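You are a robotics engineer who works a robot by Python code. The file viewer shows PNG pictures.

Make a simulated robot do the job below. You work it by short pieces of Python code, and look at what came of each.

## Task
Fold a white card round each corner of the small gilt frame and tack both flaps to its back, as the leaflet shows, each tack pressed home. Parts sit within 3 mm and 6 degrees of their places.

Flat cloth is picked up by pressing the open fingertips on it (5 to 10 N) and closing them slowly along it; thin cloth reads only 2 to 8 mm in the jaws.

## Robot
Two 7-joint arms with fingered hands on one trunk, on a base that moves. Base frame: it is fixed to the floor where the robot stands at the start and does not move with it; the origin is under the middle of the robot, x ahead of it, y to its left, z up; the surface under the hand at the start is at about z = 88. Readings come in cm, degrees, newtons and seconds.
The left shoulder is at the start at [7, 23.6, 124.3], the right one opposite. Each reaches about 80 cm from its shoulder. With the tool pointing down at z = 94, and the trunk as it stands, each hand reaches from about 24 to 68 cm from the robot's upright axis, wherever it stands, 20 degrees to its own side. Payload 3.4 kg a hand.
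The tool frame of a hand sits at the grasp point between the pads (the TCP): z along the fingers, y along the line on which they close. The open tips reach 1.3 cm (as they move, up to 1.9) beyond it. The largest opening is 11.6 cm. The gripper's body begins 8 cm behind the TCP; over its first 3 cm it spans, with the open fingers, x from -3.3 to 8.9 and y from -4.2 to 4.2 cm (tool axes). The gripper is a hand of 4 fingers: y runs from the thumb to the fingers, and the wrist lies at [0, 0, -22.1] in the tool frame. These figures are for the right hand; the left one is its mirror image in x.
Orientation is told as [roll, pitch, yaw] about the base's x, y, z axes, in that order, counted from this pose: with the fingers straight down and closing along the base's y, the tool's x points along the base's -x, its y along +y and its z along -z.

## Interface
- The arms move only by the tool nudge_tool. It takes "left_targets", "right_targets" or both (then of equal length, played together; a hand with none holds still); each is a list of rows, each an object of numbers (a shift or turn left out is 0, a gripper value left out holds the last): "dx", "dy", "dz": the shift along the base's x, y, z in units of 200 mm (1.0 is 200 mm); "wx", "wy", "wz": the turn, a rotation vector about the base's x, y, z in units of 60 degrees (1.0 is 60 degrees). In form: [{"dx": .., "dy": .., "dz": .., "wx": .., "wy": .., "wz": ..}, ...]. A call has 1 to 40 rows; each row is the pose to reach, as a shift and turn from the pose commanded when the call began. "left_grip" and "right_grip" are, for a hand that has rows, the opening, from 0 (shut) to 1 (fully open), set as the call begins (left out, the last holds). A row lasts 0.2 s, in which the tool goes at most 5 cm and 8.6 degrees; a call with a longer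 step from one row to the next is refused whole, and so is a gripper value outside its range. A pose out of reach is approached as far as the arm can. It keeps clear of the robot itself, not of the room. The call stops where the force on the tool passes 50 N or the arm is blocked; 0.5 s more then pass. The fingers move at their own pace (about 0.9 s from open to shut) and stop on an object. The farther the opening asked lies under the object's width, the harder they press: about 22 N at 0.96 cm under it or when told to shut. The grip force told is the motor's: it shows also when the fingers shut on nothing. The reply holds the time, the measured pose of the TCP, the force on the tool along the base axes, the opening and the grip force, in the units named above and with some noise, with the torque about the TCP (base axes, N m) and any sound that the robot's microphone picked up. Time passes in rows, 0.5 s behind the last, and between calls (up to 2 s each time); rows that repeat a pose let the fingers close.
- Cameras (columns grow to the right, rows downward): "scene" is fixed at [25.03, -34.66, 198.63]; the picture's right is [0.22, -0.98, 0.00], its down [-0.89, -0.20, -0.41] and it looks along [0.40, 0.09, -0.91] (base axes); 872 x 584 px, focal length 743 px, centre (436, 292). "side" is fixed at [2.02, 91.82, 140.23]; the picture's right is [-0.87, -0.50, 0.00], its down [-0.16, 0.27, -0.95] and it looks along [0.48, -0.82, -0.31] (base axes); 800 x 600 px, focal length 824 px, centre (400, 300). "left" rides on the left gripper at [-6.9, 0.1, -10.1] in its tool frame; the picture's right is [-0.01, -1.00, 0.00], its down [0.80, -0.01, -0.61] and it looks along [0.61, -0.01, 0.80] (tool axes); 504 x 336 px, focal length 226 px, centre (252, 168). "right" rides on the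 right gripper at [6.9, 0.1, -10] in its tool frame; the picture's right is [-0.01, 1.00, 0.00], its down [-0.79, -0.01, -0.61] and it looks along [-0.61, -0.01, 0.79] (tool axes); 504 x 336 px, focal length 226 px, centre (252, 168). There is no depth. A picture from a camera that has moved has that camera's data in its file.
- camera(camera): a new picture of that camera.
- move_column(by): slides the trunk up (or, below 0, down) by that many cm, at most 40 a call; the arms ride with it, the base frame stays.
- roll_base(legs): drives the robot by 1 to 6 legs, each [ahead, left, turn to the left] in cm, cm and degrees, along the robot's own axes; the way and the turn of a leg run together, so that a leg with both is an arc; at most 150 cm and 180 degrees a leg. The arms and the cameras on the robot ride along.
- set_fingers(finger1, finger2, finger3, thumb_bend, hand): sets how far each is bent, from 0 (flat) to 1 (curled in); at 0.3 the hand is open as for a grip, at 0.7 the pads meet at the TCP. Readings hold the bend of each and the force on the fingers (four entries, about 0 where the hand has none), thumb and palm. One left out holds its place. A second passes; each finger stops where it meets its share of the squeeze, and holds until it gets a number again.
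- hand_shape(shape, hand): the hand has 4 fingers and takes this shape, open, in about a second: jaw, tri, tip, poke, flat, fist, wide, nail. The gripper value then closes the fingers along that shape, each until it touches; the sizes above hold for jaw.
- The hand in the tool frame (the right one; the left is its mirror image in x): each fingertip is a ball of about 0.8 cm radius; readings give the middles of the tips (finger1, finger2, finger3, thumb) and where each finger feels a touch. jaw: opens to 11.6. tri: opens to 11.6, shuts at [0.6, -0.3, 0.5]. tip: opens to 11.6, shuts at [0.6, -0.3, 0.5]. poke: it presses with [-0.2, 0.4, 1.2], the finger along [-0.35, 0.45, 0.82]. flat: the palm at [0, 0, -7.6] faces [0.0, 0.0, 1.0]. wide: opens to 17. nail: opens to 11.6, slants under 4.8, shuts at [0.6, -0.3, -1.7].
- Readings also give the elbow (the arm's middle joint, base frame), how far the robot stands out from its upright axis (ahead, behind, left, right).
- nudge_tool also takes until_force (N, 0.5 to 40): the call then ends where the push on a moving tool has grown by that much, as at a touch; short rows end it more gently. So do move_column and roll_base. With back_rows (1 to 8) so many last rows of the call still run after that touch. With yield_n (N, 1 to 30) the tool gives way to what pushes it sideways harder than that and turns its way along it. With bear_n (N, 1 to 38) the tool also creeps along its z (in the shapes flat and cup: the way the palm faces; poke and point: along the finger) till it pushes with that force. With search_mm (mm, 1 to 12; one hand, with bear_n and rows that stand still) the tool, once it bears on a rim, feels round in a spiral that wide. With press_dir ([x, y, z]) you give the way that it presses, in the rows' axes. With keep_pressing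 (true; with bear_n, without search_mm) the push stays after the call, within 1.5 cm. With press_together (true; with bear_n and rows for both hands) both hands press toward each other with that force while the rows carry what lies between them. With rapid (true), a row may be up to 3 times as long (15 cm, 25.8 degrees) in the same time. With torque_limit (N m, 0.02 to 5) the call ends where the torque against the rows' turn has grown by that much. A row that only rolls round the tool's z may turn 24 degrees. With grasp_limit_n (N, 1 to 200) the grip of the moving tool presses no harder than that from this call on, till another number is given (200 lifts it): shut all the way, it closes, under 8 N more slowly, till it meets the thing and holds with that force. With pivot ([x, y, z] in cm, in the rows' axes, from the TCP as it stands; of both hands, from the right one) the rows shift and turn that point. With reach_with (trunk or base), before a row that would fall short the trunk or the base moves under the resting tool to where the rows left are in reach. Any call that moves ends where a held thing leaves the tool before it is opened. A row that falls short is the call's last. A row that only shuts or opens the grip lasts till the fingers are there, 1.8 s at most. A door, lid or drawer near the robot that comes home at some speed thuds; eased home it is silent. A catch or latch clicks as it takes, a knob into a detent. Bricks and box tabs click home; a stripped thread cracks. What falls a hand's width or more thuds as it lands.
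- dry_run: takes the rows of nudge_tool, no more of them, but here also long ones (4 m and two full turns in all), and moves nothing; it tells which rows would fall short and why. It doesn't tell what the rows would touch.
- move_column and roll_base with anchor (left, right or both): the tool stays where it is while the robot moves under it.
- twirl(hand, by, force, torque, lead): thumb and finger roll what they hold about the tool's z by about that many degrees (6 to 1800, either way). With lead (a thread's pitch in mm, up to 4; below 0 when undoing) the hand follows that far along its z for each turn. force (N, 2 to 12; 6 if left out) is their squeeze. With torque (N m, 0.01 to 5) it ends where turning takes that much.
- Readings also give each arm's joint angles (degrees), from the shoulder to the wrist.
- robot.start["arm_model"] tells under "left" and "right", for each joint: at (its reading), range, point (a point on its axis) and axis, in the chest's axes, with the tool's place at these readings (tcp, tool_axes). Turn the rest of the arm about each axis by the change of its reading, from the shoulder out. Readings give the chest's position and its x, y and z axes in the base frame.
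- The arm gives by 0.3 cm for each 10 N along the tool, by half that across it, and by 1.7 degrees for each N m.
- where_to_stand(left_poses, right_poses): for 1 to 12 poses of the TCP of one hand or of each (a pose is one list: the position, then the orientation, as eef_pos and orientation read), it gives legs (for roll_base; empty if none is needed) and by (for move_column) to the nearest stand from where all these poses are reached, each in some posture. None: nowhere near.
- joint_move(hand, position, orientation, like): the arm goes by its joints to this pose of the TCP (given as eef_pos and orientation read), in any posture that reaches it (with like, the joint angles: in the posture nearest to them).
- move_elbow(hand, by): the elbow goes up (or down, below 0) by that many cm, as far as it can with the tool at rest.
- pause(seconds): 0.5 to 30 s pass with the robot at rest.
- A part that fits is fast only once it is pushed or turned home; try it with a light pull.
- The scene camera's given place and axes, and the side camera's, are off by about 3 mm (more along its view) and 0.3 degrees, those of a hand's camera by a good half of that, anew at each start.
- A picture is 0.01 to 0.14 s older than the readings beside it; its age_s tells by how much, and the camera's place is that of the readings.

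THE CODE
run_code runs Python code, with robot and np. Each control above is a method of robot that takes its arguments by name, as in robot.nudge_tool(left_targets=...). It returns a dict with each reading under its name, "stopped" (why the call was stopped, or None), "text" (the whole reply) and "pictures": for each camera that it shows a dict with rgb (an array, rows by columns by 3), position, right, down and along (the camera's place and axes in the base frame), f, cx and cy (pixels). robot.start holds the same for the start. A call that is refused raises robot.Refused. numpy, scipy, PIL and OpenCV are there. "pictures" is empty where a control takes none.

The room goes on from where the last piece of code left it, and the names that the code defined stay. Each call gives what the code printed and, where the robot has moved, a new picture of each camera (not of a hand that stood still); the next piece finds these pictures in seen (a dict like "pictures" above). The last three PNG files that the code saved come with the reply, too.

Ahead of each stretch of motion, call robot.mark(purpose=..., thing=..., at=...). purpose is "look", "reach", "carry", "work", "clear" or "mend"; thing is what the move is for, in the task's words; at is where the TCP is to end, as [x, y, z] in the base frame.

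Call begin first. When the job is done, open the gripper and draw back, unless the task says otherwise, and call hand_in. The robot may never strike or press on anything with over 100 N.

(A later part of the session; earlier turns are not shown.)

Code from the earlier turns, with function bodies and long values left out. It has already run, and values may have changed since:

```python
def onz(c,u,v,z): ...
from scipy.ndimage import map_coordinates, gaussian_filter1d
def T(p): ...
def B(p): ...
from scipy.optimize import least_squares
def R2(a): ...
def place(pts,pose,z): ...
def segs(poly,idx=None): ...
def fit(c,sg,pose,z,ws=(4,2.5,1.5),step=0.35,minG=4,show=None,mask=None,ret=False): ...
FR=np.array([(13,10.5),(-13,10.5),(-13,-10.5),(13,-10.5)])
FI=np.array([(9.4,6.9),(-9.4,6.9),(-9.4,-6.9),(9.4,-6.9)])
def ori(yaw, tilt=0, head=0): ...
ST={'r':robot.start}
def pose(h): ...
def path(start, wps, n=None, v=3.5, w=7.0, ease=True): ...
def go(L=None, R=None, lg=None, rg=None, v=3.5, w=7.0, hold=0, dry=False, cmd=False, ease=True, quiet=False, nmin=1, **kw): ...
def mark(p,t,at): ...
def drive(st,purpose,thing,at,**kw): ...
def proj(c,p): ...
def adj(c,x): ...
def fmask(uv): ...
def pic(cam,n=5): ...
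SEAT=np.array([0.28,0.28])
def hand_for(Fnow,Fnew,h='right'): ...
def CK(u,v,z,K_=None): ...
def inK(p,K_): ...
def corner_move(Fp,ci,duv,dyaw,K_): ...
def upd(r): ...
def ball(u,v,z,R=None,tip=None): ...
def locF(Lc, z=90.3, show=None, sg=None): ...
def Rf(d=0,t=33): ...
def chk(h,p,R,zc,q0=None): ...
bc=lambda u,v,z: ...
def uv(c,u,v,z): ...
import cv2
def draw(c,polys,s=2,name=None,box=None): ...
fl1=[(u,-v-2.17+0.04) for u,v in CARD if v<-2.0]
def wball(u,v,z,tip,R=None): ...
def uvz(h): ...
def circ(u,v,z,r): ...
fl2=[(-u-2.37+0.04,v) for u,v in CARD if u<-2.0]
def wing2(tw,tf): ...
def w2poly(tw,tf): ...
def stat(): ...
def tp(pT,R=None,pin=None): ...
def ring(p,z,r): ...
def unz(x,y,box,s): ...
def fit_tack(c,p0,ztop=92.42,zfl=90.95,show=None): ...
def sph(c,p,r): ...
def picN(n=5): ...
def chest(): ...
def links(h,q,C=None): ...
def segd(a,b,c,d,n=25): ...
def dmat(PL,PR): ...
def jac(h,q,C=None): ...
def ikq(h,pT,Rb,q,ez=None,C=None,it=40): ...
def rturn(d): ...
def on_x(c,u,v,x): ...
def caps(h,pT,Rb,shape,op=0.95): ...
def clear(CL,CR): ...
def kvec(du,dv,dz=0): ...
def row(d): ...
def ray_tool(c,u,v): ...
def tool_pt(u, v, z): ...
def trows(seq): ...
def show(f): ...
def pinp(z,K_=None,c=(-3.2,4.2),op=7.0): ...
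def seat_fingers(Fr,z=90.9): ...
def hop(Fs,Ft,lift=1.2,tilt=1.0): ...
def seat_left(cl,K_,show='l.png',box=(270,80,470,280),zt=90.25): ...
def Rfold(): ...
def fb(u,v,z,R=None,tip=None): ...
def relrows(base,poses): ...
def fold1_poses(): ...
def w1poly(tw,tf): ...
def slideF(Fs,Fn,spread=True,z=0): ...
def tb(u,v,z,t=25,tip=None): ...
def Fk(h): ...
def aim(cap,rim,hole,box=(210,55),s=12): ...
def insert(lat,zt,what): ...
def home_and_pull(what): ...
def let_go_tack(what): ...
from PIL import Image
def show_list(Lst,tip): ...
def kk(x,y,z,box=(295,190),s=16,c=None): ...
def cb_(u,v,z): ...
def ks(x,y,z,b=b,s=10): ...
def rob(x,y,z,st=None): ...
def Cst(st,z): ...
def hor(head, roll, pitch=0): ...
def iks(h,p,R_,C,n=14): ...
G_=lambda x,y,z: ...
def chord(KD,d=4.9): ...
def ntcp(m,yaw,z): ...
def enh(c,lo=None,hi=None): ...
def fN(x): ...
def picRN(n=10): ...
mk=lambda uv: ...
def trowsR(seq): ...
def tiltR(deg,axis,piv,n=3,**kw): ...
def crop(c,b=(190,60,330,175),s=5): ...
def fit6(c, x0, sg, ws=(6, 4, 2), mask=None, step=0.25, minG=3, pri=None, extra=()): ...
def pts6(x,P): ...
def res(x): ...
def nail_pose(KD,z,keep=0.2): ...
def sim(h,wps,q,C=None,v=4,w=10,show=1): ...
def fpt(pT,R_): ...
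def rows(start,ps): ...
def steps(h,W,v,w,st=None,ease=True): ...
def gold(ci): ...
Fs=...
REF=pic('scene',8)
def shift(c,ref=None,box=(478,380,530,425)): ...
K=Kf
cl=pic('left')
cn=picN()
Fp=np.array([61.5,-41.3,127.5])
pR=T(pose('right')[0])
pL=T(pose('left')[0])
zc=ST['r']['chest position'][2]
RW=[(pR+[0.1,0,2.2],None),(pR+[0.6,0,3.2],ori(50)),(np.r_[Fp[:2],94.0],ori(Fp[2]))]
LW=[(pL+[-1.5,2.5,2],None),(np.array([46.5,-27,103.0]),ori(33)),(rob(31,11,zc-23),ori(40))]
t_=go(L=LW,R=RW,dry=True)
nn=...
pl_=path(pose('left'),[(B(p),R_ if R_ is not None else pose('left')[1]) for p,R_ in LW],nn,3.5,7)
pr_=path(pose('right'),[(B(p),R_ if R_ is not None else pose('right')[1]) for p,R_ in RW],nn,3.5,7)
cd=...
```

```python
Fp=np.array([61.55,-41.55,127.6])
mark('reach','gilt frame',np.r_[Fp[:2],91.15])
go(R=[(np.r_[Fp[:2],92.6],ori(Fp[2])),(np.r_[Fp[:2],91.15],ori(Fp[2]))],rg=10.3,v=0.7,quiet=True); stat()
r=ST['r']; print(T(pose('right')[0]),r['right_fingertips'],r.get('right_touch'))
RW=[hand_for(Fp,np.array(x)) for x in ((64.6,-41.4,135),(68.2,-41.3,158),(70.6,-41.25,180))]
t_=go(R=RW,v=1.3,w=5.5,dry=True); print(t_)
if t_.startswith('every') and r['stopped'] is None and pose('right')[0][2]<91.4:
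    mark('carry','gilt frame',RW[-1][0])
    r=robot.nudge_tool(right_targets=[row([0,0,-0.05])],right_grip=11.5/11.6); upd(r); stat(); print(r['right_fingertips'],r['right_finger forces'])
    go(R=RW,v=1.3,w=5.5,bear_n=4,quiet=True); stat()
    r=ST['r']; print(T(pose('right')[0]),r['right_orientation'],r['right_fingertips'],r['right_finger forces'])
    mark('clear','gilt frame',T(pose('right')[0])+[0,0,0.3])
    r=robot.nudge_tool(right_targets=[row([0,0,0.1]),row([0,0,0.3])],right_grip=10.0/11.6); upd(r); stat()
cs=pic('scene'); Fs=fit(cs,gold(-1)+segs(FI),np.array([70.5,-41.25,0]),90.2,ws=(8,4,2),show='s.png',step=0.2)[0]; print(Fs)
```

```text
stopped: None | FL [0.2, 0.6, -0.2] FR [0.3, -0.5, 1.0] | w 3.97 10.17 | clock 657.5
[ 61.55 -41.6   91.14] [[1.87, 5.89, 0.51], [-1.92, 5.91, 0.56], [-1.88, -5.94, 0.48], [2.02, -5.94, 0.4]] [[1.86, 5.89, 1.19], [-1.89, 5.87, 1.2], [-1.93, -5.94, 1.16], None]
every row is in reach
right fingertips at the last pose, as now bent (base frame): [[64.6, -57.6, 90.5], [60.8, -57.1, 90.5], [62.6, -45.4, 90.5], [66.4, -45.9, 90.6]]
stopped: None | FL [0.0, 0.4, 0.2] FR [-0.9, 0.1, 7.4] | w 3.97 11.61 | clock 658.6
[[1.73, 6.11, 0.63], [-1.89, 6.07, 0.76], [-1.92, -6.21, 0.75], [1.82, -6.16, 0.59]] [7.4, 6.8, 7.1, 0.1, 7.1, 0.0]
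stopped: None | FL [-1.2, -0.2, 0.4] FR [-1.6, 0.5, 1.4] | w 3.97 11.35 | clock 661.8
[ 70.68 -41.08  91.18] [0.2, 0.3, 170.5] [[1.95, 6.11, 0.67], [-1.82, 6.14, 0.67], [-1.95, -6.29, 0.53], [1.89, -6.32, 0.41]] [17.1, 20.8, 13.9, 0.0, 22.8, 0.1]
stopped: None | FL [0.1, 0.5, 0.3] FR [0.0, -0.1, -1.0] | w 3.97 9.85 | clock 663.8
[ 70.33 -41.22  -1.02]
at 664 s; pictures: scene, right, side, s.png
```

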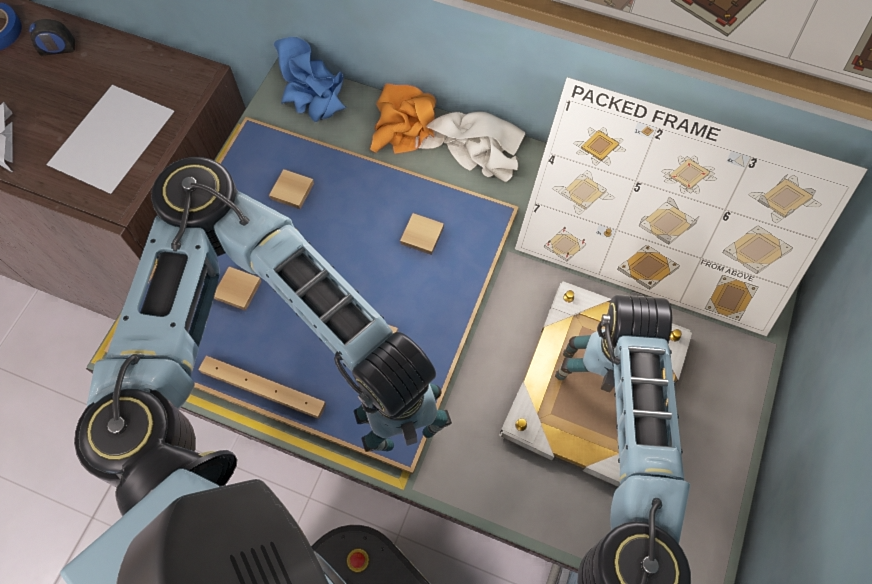

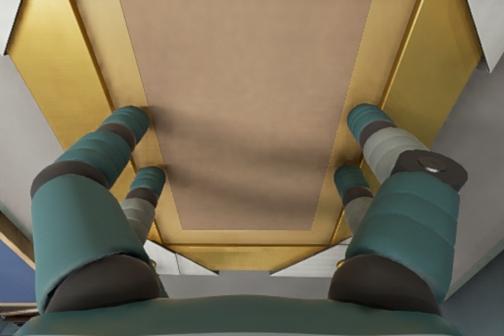

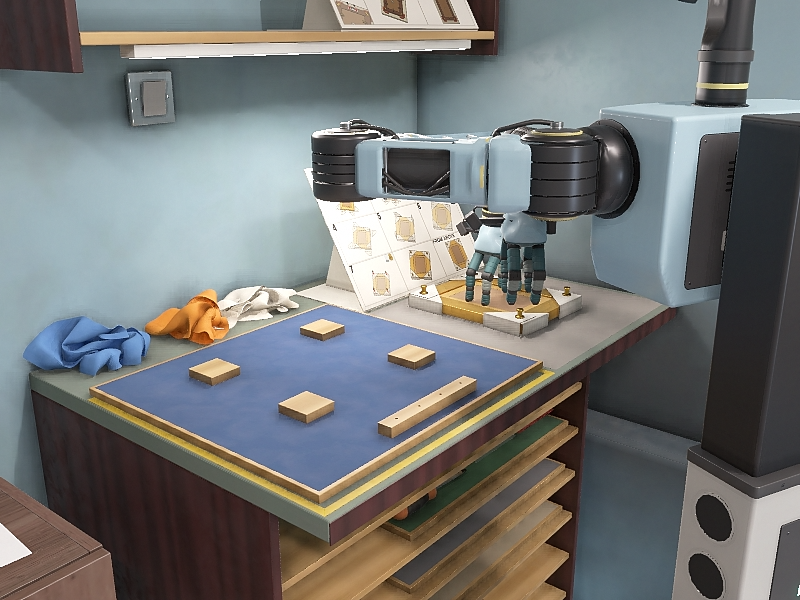

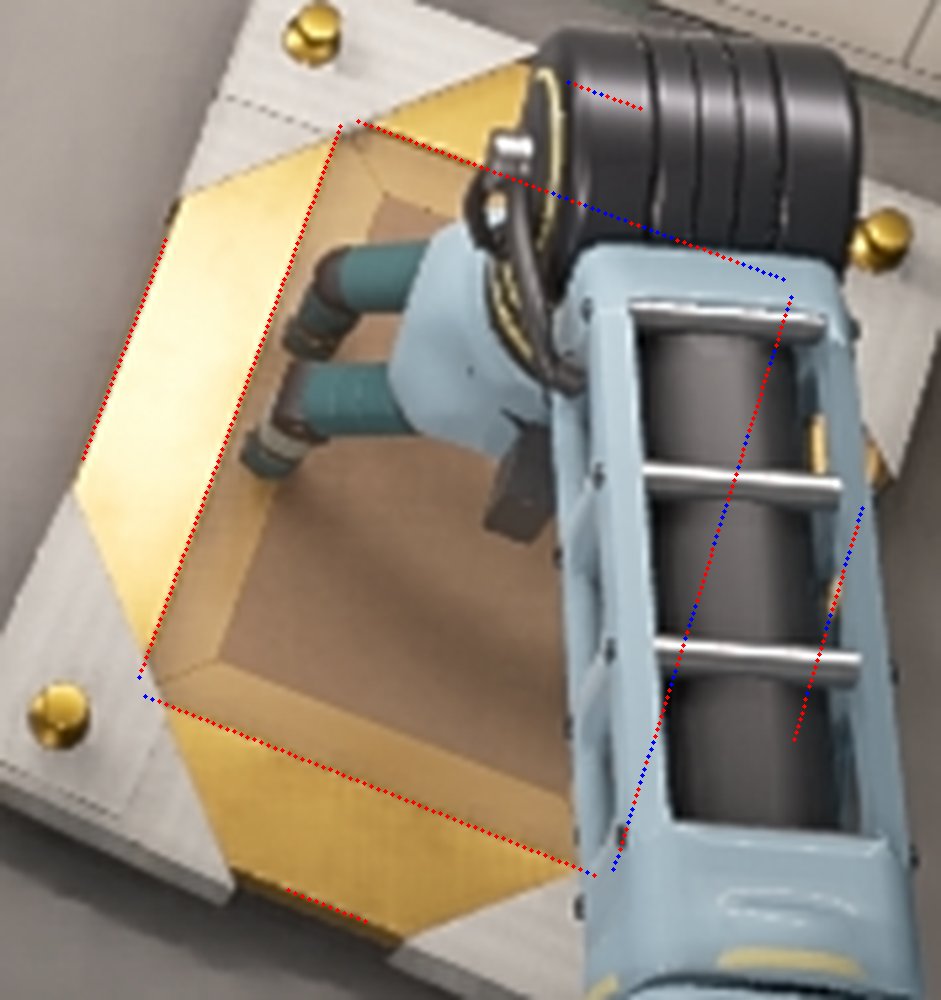

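```python
pR=T(pose('right')[0]); pL=T(pose('left')[0])
RW=[(pR+[0,0,3],None),(pR+[-2.5,1.5,9.5],None)]; LW=[(pL+[0,0,0.5],None),(pL+[0,0,1.5],None)]
t_=go(L=LW,R=RW,dry=True); print(t_)
if t_.startswith('every'):
    mark('clear','gilt frame',RW[-1][0])
    go(L=LW,R=RW,lg=10,v=3.0,quiet=True); stat()
    if ST['r']['stopped'] is not None:
        pR=T(pose('right')[0]); print(pR)
    else:
        print(T(pose('right')[0]),T(np.array(ST['r']['right_elbow'])))
        if pose('right')[0][2]>99:
            r=drive((2.0,1.0,-6.0),'clear','gilt frame',[56.5,-7.5,101]); stat()
cs=pic('scene',12); draw(cs,[],5,'s.png',(480,265,710,515)); cd=pic('side',20); draw(cd,[],6,'d.png',(395,262,600,350))
print(fit(cs,gold(-1)+segs(FI),Fs,90.2,ws=(4,2),step=0.2))
```

```text
every row is in reach
left fingertips at the last pose, as now bent (base frame): [[47.8, -21.7, 102.1], [44.5, -23.7, 102.2], [47.4, -28.5, 102.1], [50.7, -26.5, 102.1]]
right fingertips at the last pose, as now bent (base frame): [[62.4, -55.5, 100.5], [58.6, -55.0, 100.5], [60.4, -43.6, 100.5], [64.1, -44.1, 100.6]]
stopped: None | FL [0.0, 0.1, 0.1] FR [0.5, 0.1, -0.1] | w 10.08 9.84 | clock 666.0
[ 68.14 -39.72 100.89] [ 39.03 -51.35 123.28]
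t 668.2 stopped None base [2.49, 0.78, -14.8] chest z 124.11 []
left T [ 34.02   8.82 102.59] rpy [-0.3  0.  57.8] F [-0.7 -0.  -0.8] w 10.08 gf 0.0 ff [0.0, 0.1, 0.0, 0.0, 0.0, 0.0] elbow [ 34.6  39.1 124.3] q [90.0, 46.0, -88.3, 136.9, -89.1, 91.1, 64.9]
right T [ 57.59  -6.83 100.96] rpy [   0.     0.4 -161.8] F [-0.8 -0.6  0.2] w 9.84 gf 0.0 ff [0.0, 0.0, 0.1, 0.0, 0.0, 0.0] elbow [ 34.1 -27.1 122.6] q [88.1, 7.8, -88.3, 60.2, -92.7, 89.7, -62.0]
stand [2.34 1.15] -6.050000000000001
stopped: None | FL [-0.7, 0.1, -0.8] FR [-0.9, -0.5, 0.2] | w 10.08 9.84 | clock 668.2
(array([ 70.36, -41.29,  -0.95]), 407, 412, 0.39)
at 668 s; pictures: scene, right, left, side, s.png, d.png
```

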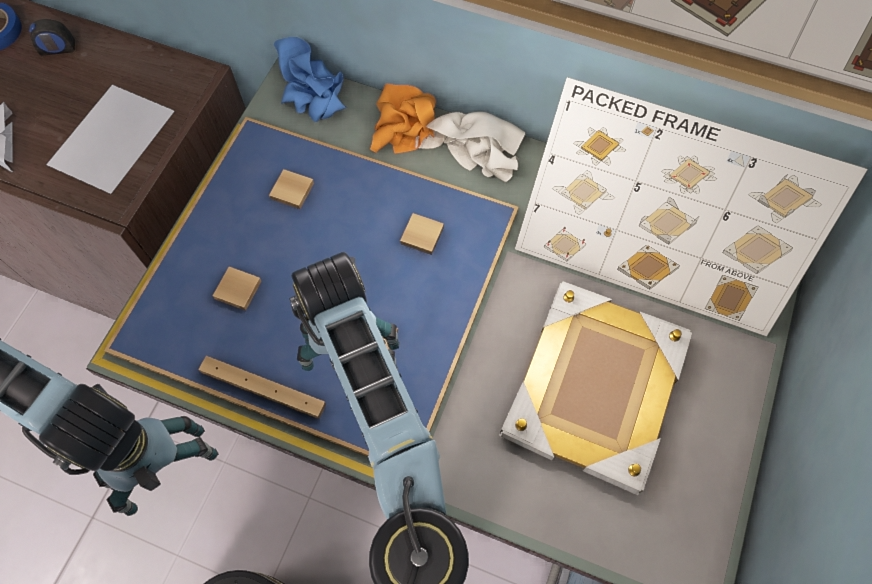

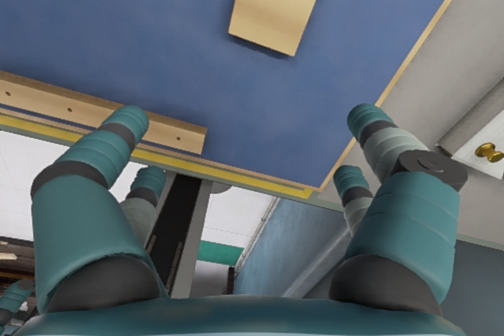

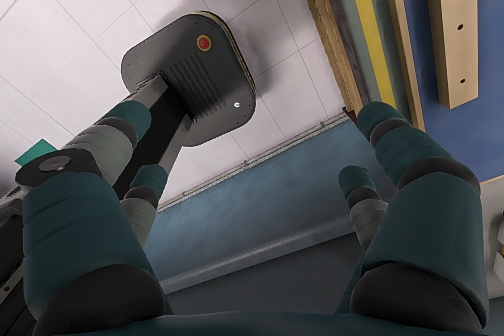

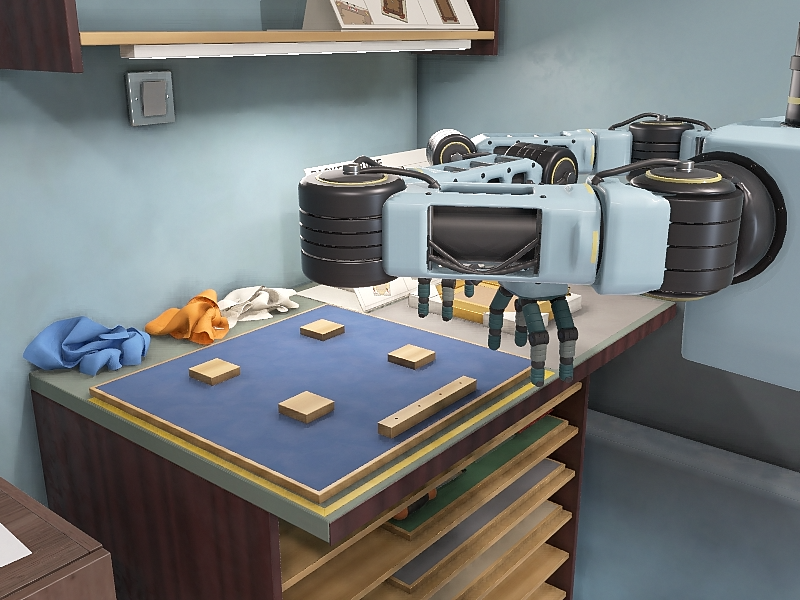

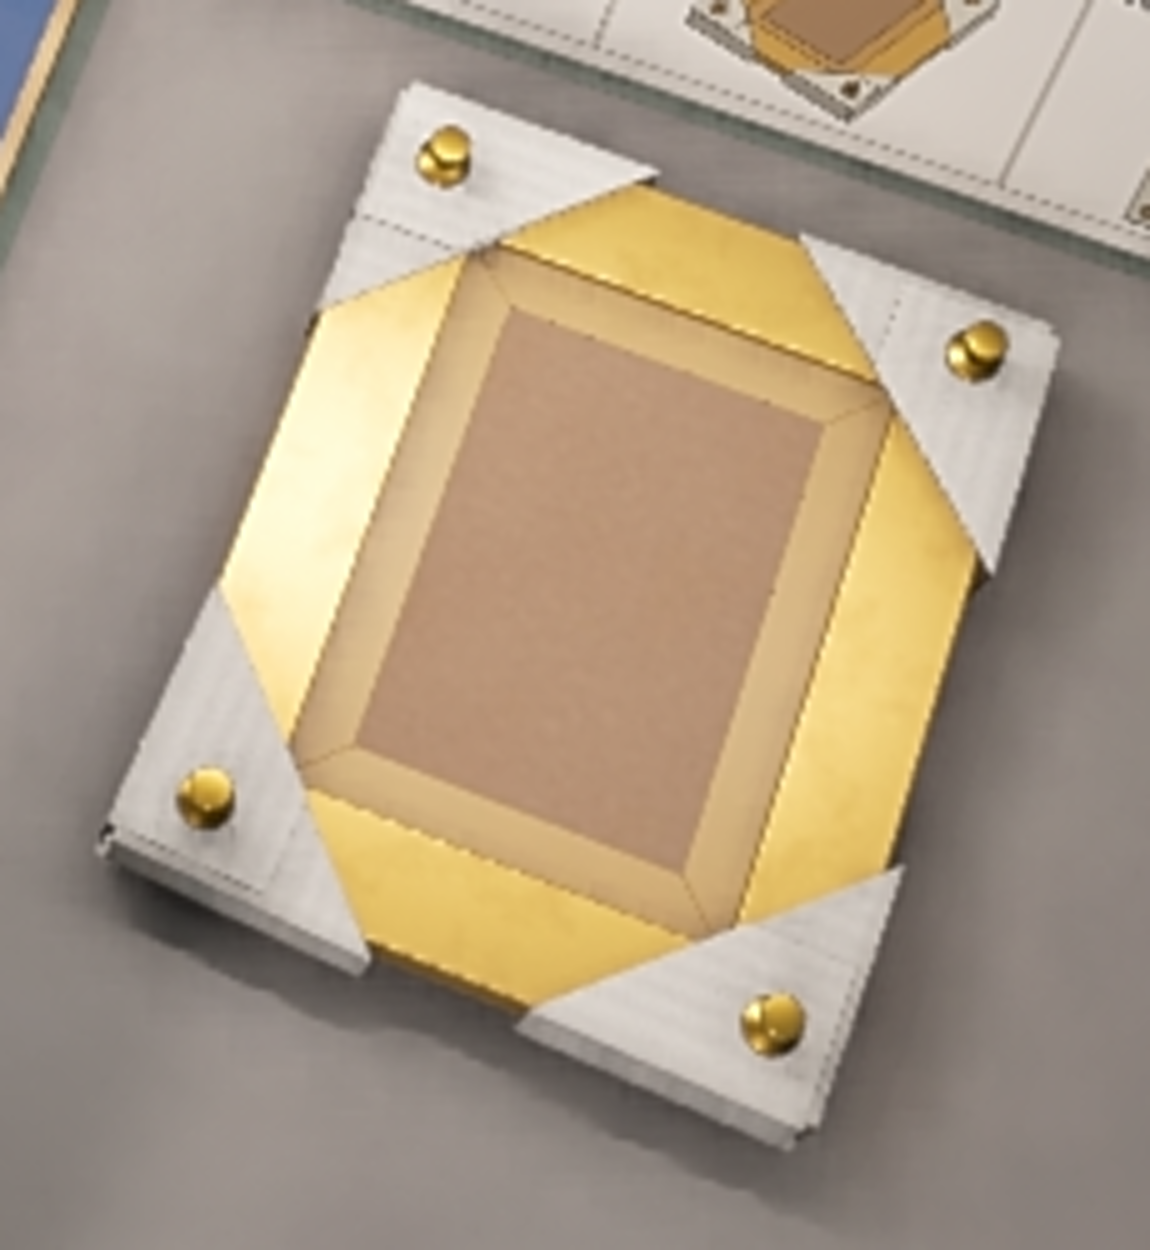

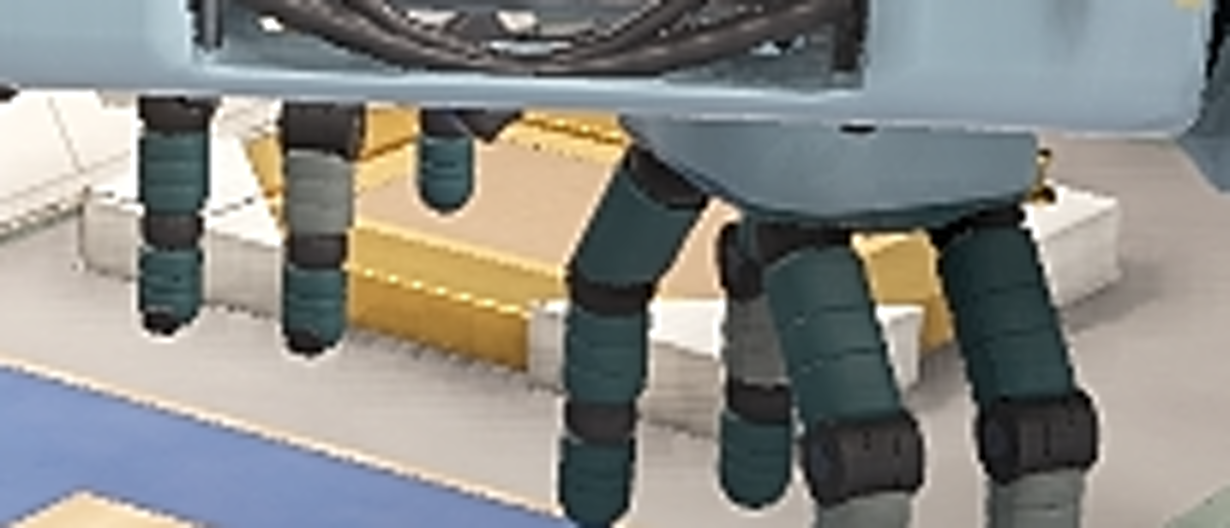

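```python
Ff=np.array([70.36,-41.29,-0.95]); cs=pic('scene',20)
print(fl1,fl2)
OUT=[((0.0,0.8),(0.0,8.5)),((0.8,0.0),(8.5,0.0)),((8.55,0.33),(0.33,8.55))]
for ci in range(4):
    off={1:90,0:180,3:270,2:0}[ci]; yaw=Ff[2]-off
    c=Ff[:2]+R2(Ff[2])@FR[ci]; K0=np.r_[c-R2(yaw)@SEAT,yaw]
    f_=fit(cs,[((0,1),(0,8.3)),((1,0),(8.3,0)),((8.3,0.68),(0.68,8.3))],K0,90.5,ws=(3,2),step=0.2)
    print(ci,(R2(-yaw)@(f_[0][:2]-K0[:2])).round(2),round(f_[0][2]-yaw,1),f_[1:])
s0=robot.start['pictures']['scene']['rgb']
Image.fromarray(np.vstack([s0,np.clip(cs['rgb'],0,255).astype(np.uint8)])).save('cmp.png')
R0={'rgb':s0}
for nm,bx_ in dict(leaflet=(560,80,700,180),tray=(440,185,530,235),cloth=(370,80,520,180),rack=(290,390,335,425),bluecloth=(270,35,350,120)).items(): print(nm,shift(cs,R0,bx_))
draw(cs,[],6,'lf.png',(515,75,870,340));
```

```text
[(np.float64(0.39), np.float64(5.19)), (np.float64(3.64), np.float64(5.19)), (np.float64(8.68), np.float64(0.14999999999999988))] [(np.float64(0.14999999999999988), np.float64(8.67)), (np.float64(5.17), np.float64(3.62)), (np.float64(5.17), np.float64(0.38))]
0 [-0.36  0.14] -0.6 (99, 119, 0.22)
1 [-0.42  0.11] -3.2 (118, 119, 0.31)
2 [-0.24  0.09] -1.7 (98, 119, 0.16)
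3 [-0.3   0.04] -0.0 (119, 119, 0.28)
leaflet [-0.    0.01]
tray [-0.01 -0.29]
cloth [ 0.01 -0.06]
rack [-0.16 -0.11]
bluecloth [-0.15  0.16]
at 668 s; pictures: cmp.png
```

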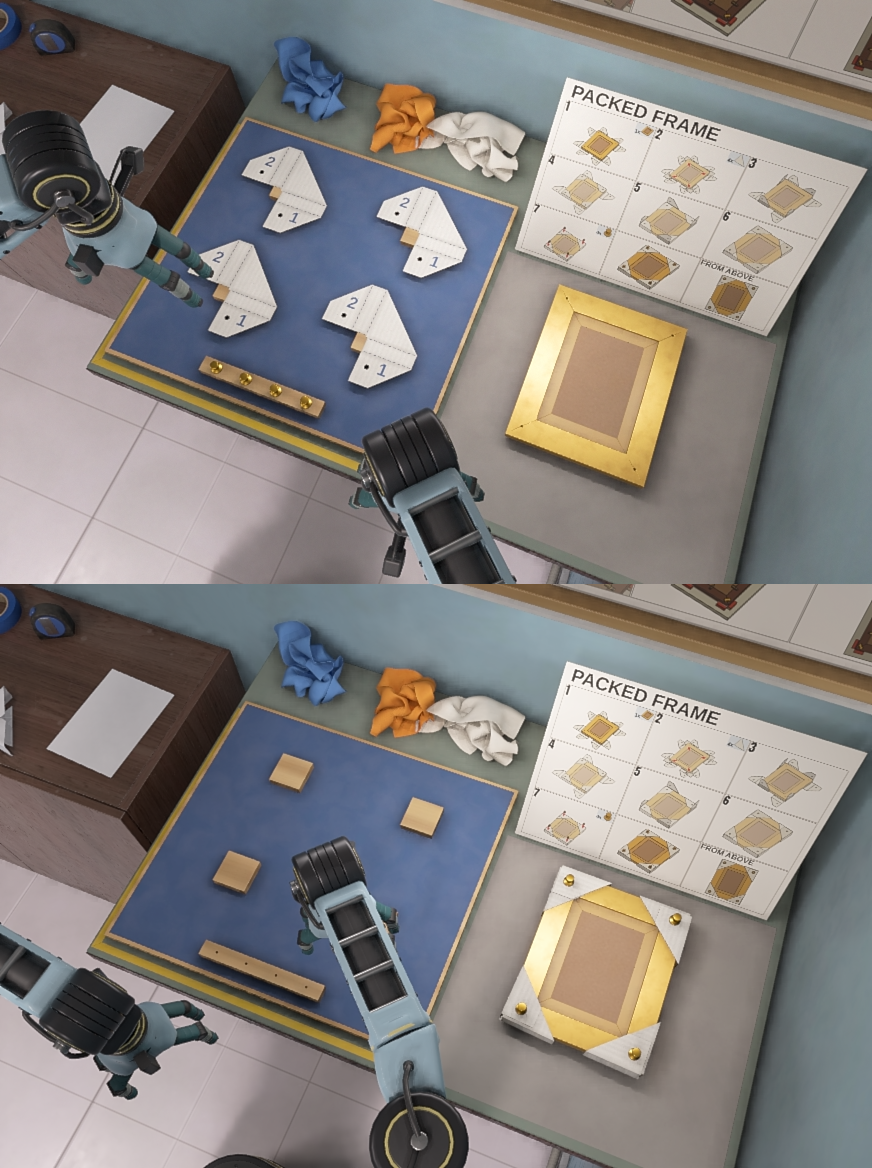

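```python
cs=pic('scene',30)
Ff=fit(cs,gold(-1)+segs(FI),Ff,90.2,ws=(3,2),step=0.2)[0]; print(Ff)
tiles=[]; KK={}; BX={}
for ci in range(4):
    off={1:90,0:180,3:270,2:0}[ci]; yaw=Ff[2]-off
    c=Ff[:2]+R2(Ff[2])@FR[ci]; K0=np.r_[c-R2(yaw)@SEAT,yaw]; KK[ci]=K0
    q=proj(cs,B(CK(3.0,3.0,90.4,K0))); x0,y0=int(q[0]-42),int(q[1]-42); BX[ci]=(x0,y0)
    polys=[([CK(u,v,90.35,K0) for u,v in [(3.64,5.19),(8.68,0.15),(8.68,0),(0.39,0),(0.39,0.38)]],(255,0,0)),([CK(u,v,90.5,K0) for u,v in [(0,0.38),(0,8.67),(0.15,8.67),(5.17,3.62),(5.17,0.38),(0,0.38)]],(0,160,0)),([CK(2.18+0.9*np.cos(t),2.18+0.9*np.sin(t),90.6,K0) for t in np.linspace(0,6.29,24)],(0,0,255)),([CK(0.28,12,90.2,K0),CK(0.28,8.7,90.2,K0)],(255,0,255)),([CK(12,0.28,90.2,K0),CK(8.7,0.28,90.2,K0)],(255,0,255))]
    tiles.append(draw(cs,polys,12,None,(x0,y0,x0+84,y0+84)))
Image.fromarray(np.hstack([tiles[0],tiles[3]])).save('t1.png'); Image.fromarray(np.hstack([tiles[1],tiles[2]])).save('t2.png')
print(BX)
```

```text
[ 70.36 -41.29  -0.94]
{0: (529, 262), 1: (486, 380), 2: (587, 421), 3: (625, 297)}
at 668 s; pictures: none, as the robot has not moved
```

View t1.png

```text
The path t1.png is not an absolute path, it should start with `/`. Maybe you meant /t1.png?
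```

```python
import os
print(os.getcwd(),[f for f in os.listdir('.') if f.endswith('.png')][:30])
Image.fromarray(np.hstack([tiles[0],tiles[3]])).resize((1500,750),Image.LANCZOS).save('a.png'); Image.fromarray(np.hstack([tiles[1],tiles[2]])).resize((1500,750),Image.LANCZOS).save('b.png')
```

```text
/workdir/runs/start0 ['l1.png', 'r.png', 'cmp.png', 'l2.png', 'a.png', 'c.png', 's.png', 's2.png', 'd.png', 'l.png', 't2.png', 'lf.png', 'r2.png', 't1.png', 'b.png']
at 668 s; pictures: a.png, b.png
```

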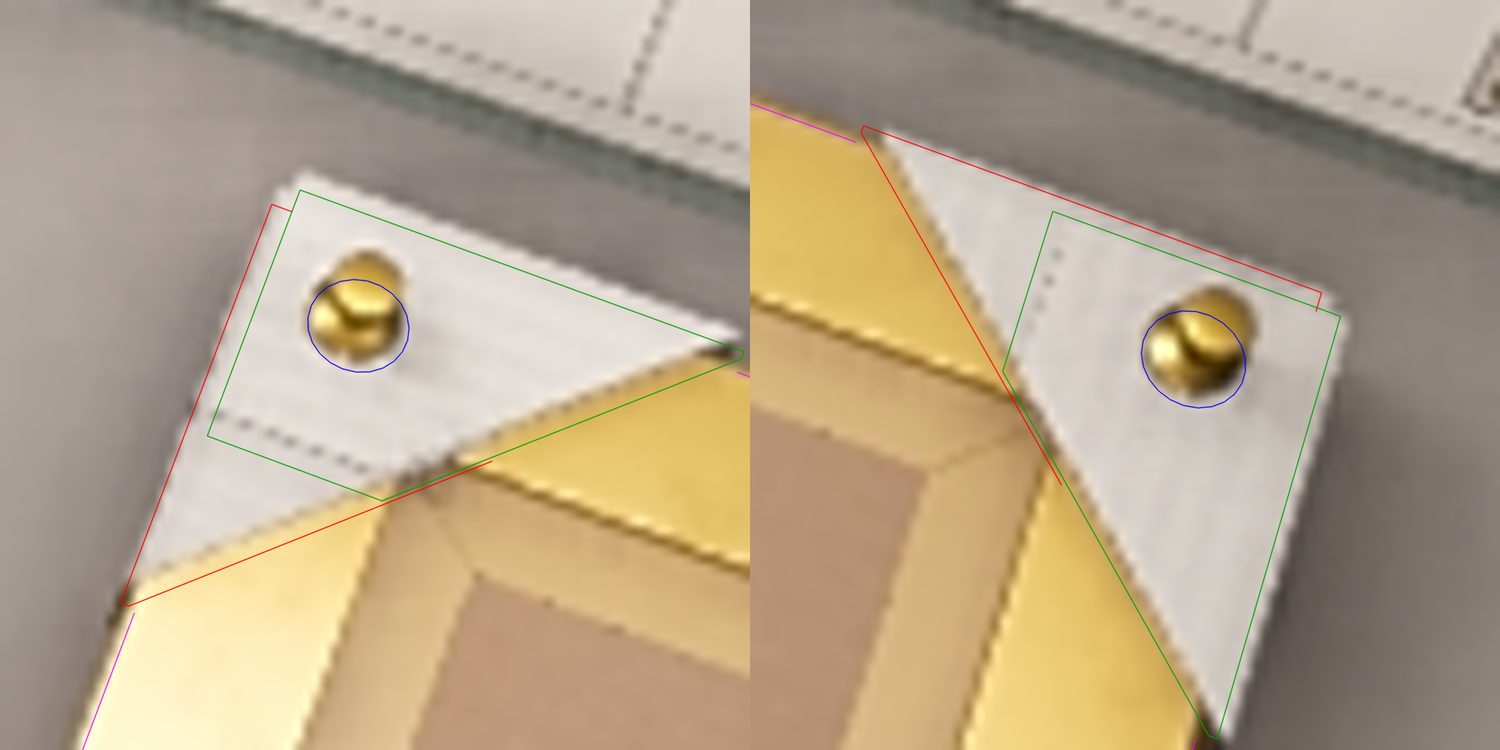

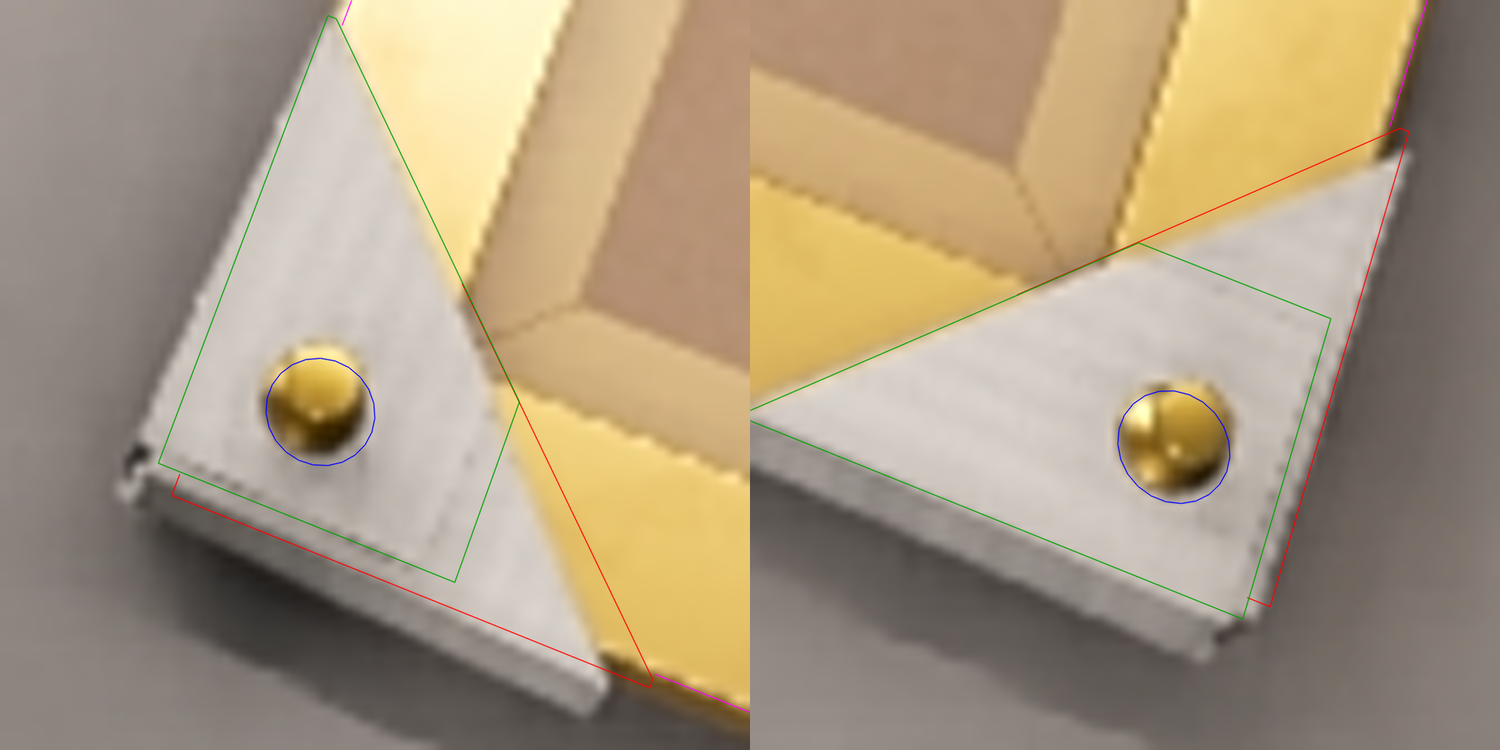

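```python
def rect(c,K0,z,lo=-1.5,hi=10.5,s=60):
    g=np.arange(lo,hi,1/s); U,V=np.meshgrid(g,g[::-1])
    P=place(np.c_[U.ravel(),V.ravel()],K0,z); q=proj(c,P)
    im=np.stack([map_coordinates(c['rgb'][...,k].astype(float),[q[:,1]-.5,q[:,0]-.5],order=3,mode='nearest') for k in range(3)],-1).reshape(*U.shape,3)
    im=np.ascontiguousarray(np.clip(im,0,255).astype(np.uint8))
    px=lambda u,v:(int((u-lo)*s),int((hi-v)*s))
    for a,b_,col in (((0,-1),(0,10),(0,160,0)),((-1,0),(10,0),(255,0,0)),((8.83,0),(0,8.83),(0,0,255)),((5.17,0.38),(5.17,3.62),(0,160,0)),((0.28,9),(0.28,10.5),(255,0,255)),((9,0.28),(10.5,0.28),(255,0,255)),((3.88,3.88),(3.88,10),(255,0,255)),((3.88,3.88),(10,3.88),(255,0,255)),((8.68,-1),(8.68,0.5),(255,0,0)),((-1,8.67),(0.5,8.67),(0,160,0))): cv2.line(im,px(*a),px(*b_),col,1)
    cv2.circle(im,px(2.18,2.18),int(0.9*s),(0,0,255),1)
    return im
ims=[rect(cs,KK[ci],90.4) for ci in range(4)]
Image.fromarray(np.hstack(ims[:2])).save('a.png'); Image.fromarray(np.hstack(ims[2:])).save('b.png')
print(FI,SEAT)
```

```text
[[ 9.4  6.9]
 [-9.4  6.9]
 [-9.4 -6.9]
 [ 9.4 -6.9]] [0.28 0.28]
at 668 s; pictures: a.png, b.png
```

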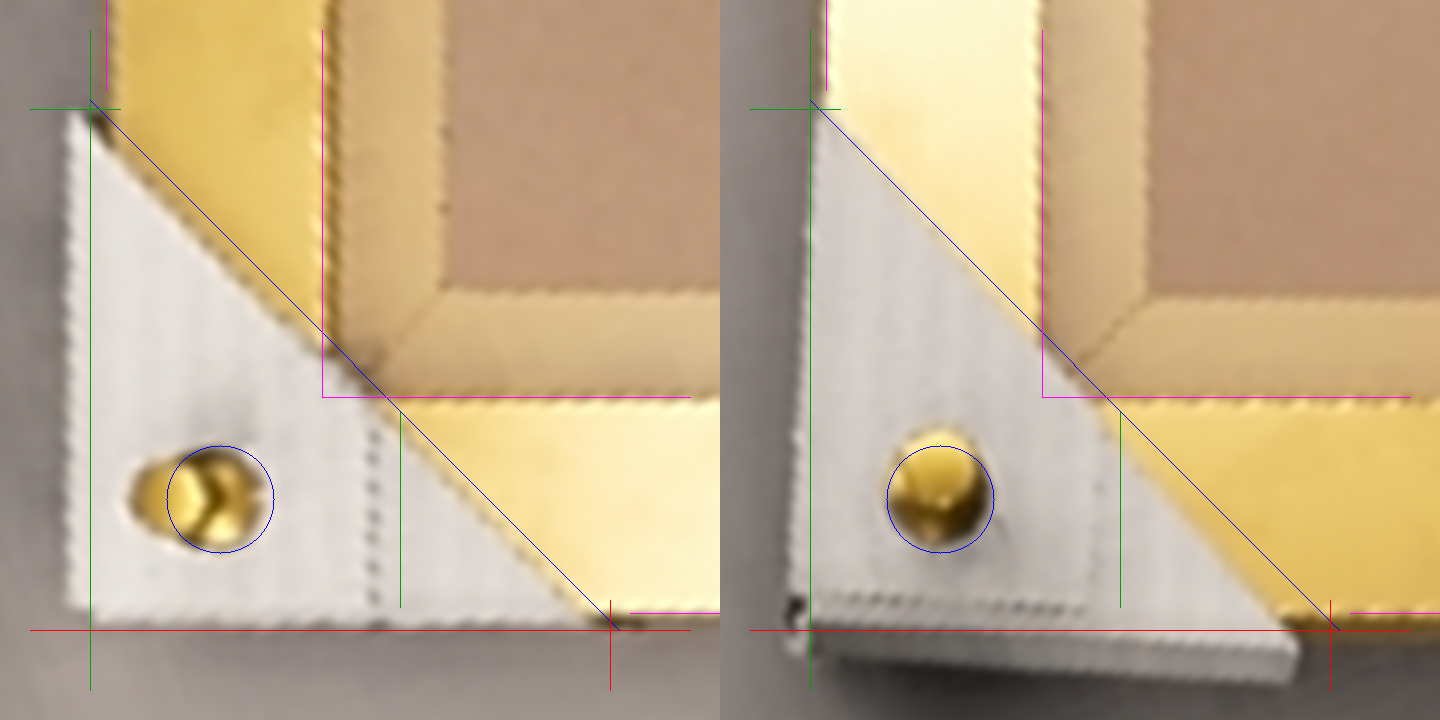

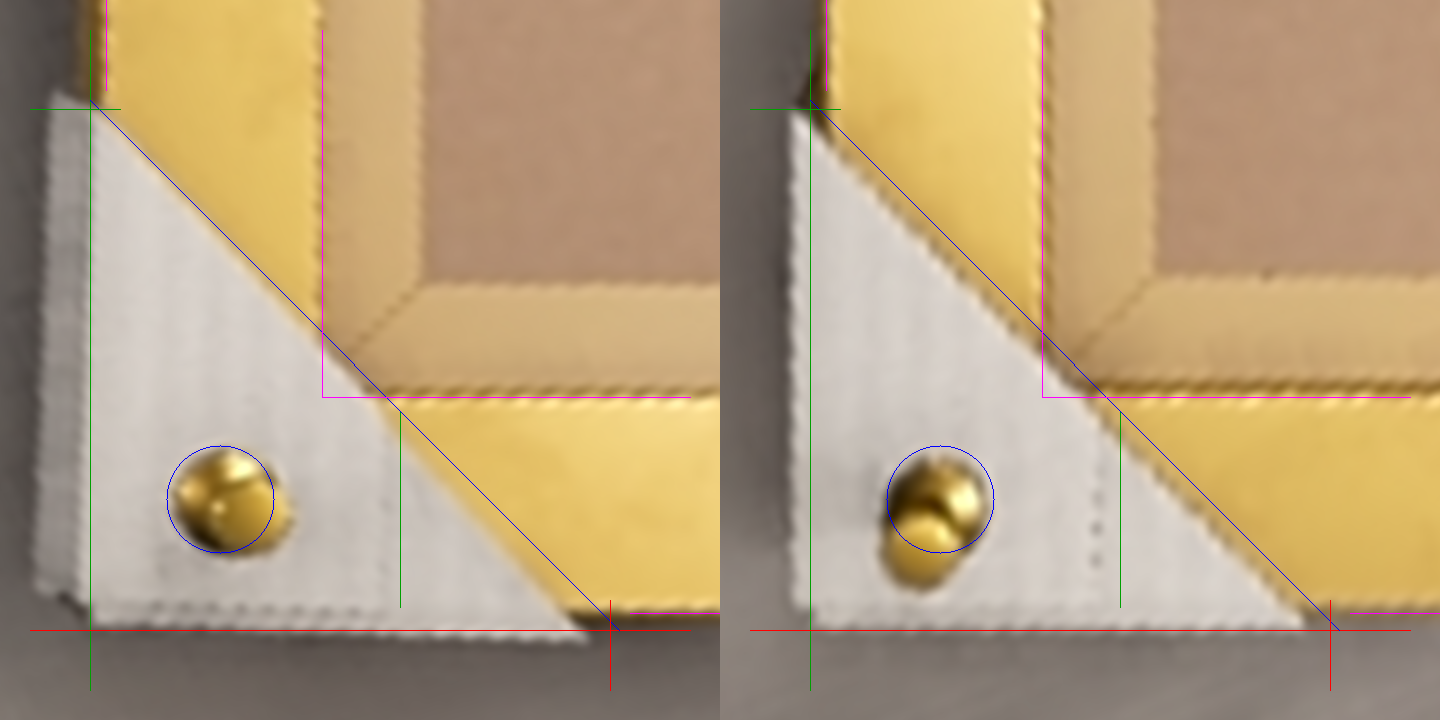

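```python
def K_at(p,yaw): return np.r_[p[:2]-R2(yaw)@[2.18,2.18],yaw]
pt=T(onz(cn,*unz(416,488,(170,0),5),90.65)); print(pt,inK(B(pt),K))
ph_=T(onz(cl,*unz(385,430,(185,55),12),90.2)); print(ph_,inK(B(ph_),K))
a=rect(cn,K_at(pt,-52.5),90.45); b_=rect(cl,K_at(ph_,-52.5),90.5)
Image.fromarray(np.hstack([b_,a])).save('a.png')
Fref=np.array([61.37,-41.36,-52.5]); ims=[]
for ci in (1,0):
    off={1:90,0:180,3:270,2:0}[ci]; yaw=Fref[2]-off
    c=Fref[:2]+R2(Fref[2])@FR[ci]; ims.append(rect(REF,np.r_[c-R2(yaw)@SEAT,yaw],90.4))
Image.fromarray(np.hstack(ims)).save('b.png')
```

```text
[ 47.75 -37.57  90.65] [ 2.07  2.45 90.65]
[ 47.63 -37.71  90.2 ] [ 2.11  2.27 90.2 ]
at 668 s; pictures: a.png, b.png
```

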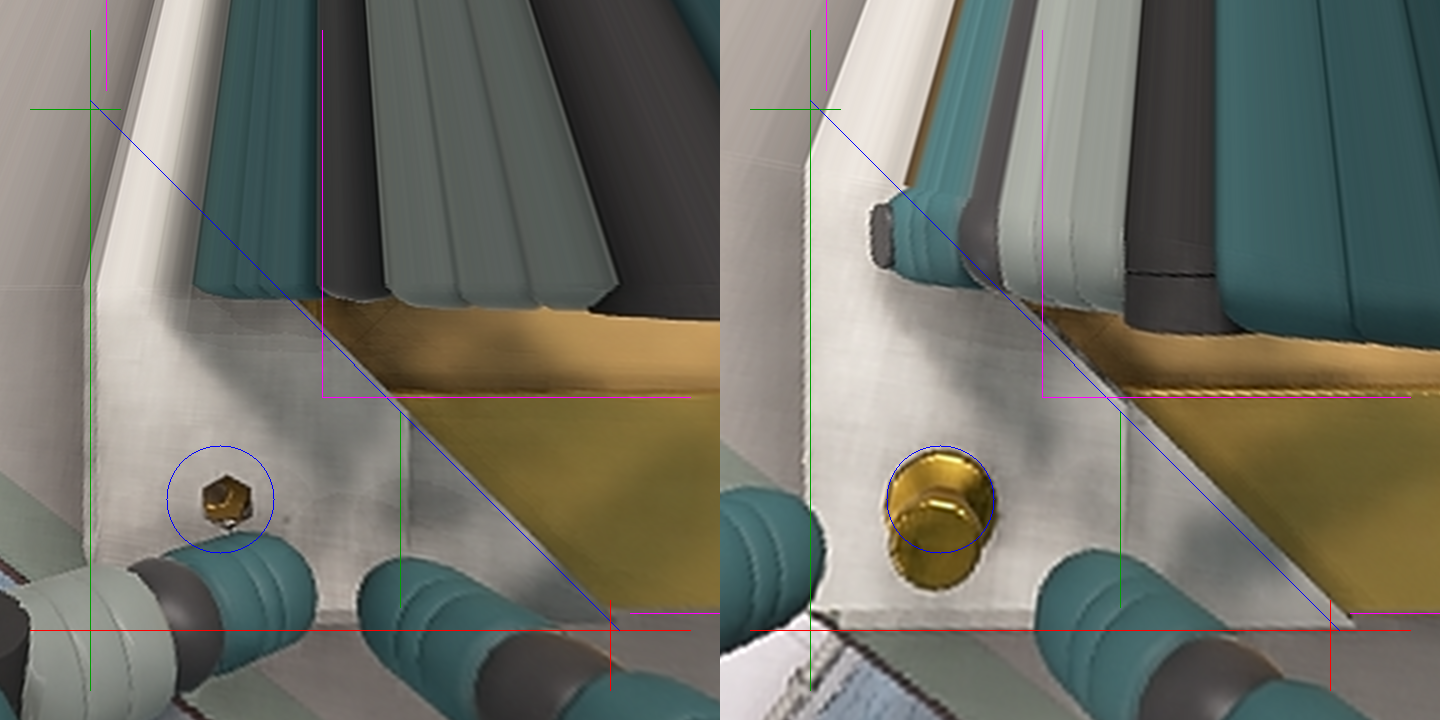

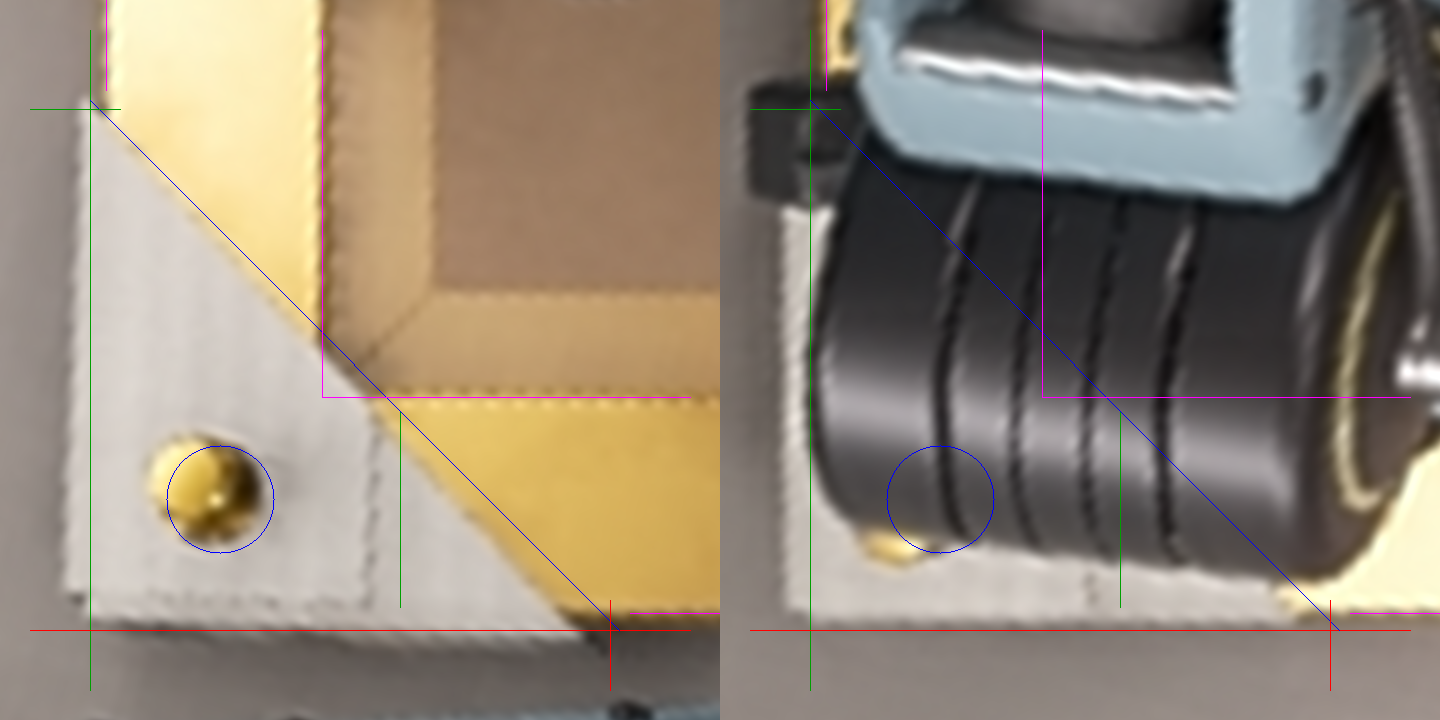

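```python
def edge(c,K0,a,b,z,chan,sign,w=0.8,n=14):
    # offset (cm, along the left normal of a->b) of the strongest step of the given sign, for points along a-b
    a=np.array(a,float);b=np.array(b,float);t=(b-a)/np.linalg.norm(b-a);nn=np.array([-t[1],t[0]])
    ss=np.arange(-w,w,0.01); im=c['rgb'].astype(float); I={'chroma':(im[...,0]-im[...,2])/(im.sum(2)/3+20),'lum':im.mean(2),'blue':im[...,2]}[chan]
    out=[]
    for s in np.linspace(0,1,n):
        pr=0
        for ds in (-0.12,-0.06,0,0.06,0.12):
            P=(a+(b-a)*s+t*ds)[None]+ss[:,None]*nn; q=proj(c,place(P,K0,z)); pr=pr+map_coordinates(I,[q[:,1]-.5,q[:,0]-.5],order=1,mode='nearest')
        g=sign*gaussian_filter1d(pr,7,order=1,mode='nearest'); out.append((s*np.linalg.norm(b-a),ss[g.argmax()]))
    out=np.array(out); A=np.c_[np.ones(n),out[:,0]-out[:,0].mean()]
    r_=least_squares(lambda x:A@x-out[:,1],[np.median(out[:,1]),0],loss='cauchy',f_scale=0.04)
    return r_.x[0],np.degrees(r_.x[1]),np.median(np.abs(r_.fun))
def cardK(Fp,ci):
    off={1:90,0:180,3:270,2:0}[ci]; yaw=Fp[2]-off
    return np.r_[Fp[:2]+R2(Fp[2])@FR[ci]-R2(yaw)@SEAT,yaw]
def report(c,Fp,cis=range(4)):
    for ci in cis:
        K0=cardK(Fp,ci)
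        h1_=edge(c,K0,(5.6,3.23),(7.9,0.93),90.38,'blue',-1); h2_=edge(c,K0,(0.9,7.91),(3.2,5.61),90.55,'blue',-1)
        o1=edge(c,K0,(7.6,0),(1.0,0),90.33,'lum',-1,w=0.55); o2=edge(c,K0,(0,1.0),(0,7.6),90.5,'lum',-1,w=0.7)
        f1=edge(c,K0,(12,0.28),(9.5,0.28),90.2,'chroma',-1,w=0.5,n=7); f2=edge(c,K0,(0.28,9.5),(0.28,12),90.2,'chroma',-1,w=0.5,n=7)
        i1=edge(c,K0,(6,3.88),(12,3.88),90.2,'lum',-1,w=0.4); i2=edge(c,K0,(3.88,12),(3.88,6),90.2,'lum',-1,w=0.4)
        print(ci,'hyp1 u+v %+.2f (%+.1f°) hyp2 u+v %+.2f (%+.1f°) | outer1 v %+.2f (%+.1f°) outer2 u %+.2f (%+.1f°) | frame v %+.2f u %+.2f inner v %+.2f u %+.2f'%(h1_[0]*2**.5,h1_[1],h2_[0]*2**.5,h2_[1],-o1[0],o1[1],-o2[0],o2[1],-f1[0],-f2[0],i1[0],i2[0]))
report(cs,Ff)
print('REF'); report(REF,Fref,[1])
print('hand cam after tack'); K0=K_at(pt,-52.5)
print(edge(cn,K0,(5.6,3.23),(7.9,0.93),90.38,'blue',-1)[0]*2**.5,edge(cn,K0,(7.6,0),(6.0,0),90.33,'lum',-1,w=0.4),edge(cn,K0,(0,3),(0,7),90.5,'lum',-1,w=0.5))
```

```text
0 hyp1 u+v -0.51 (-0.4°) hyp2 u+v -0.48 (-0.7°) | outer1 v +0.11 (-0.3°) outer2 u -0.30 (-0.1°) | frame v -0.27 u -0.16 inner v -0.08 u -0.06
1 hyp1 u+v -0.74 (-3.2°) hyp2 u+v -0.30 (-2.2°) | outer1 v -0.08 (-3.3°) outer2 u -0.16 (-3.2°) | frame v -0.29 u -0.28 inner v -0.04 u -0.08
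2 hyp1 u+v -0.56 (-2.1°) hyp2 u+v -0.13 (-1.9°) | outer1 v -0.06 (-1.9°) outer2 u -0.10 (-2.0°) | frame v -0.22 u -0.30 inner v -0.06 u -0.05
3 hyp1 u+v -0.54 (+1.0°) hyp2 u+v -0.39 (-0.3°) | outer1 v -0.02 (-0.2°) outer2 u -0.28 (-0.0°) | frame v -0.17 u -0.23 inner v -0.06 u -0.07
REF
1 hyp1 u+v -0.70 (-1.4°) hyp2 u+v -0.31 (-1.9°) | outer1 v -0.00 (-2.2°) outer2 u -0.27 (-2.5°) | frame v -0.04 u -0.28 inner v -0.02 u -0.11
hand cam after tack
0.3202505499997003 (np.float64(0.1489607004491902), np.float64(13.70349408347662), np.float64(0.025757520522147498)) (np.float64(0.0819940413624011), np.float64(-0.085265436235361), np.float64(0.00245193754715637))
at 668 s; pictures: none, as the robot has not moved
```

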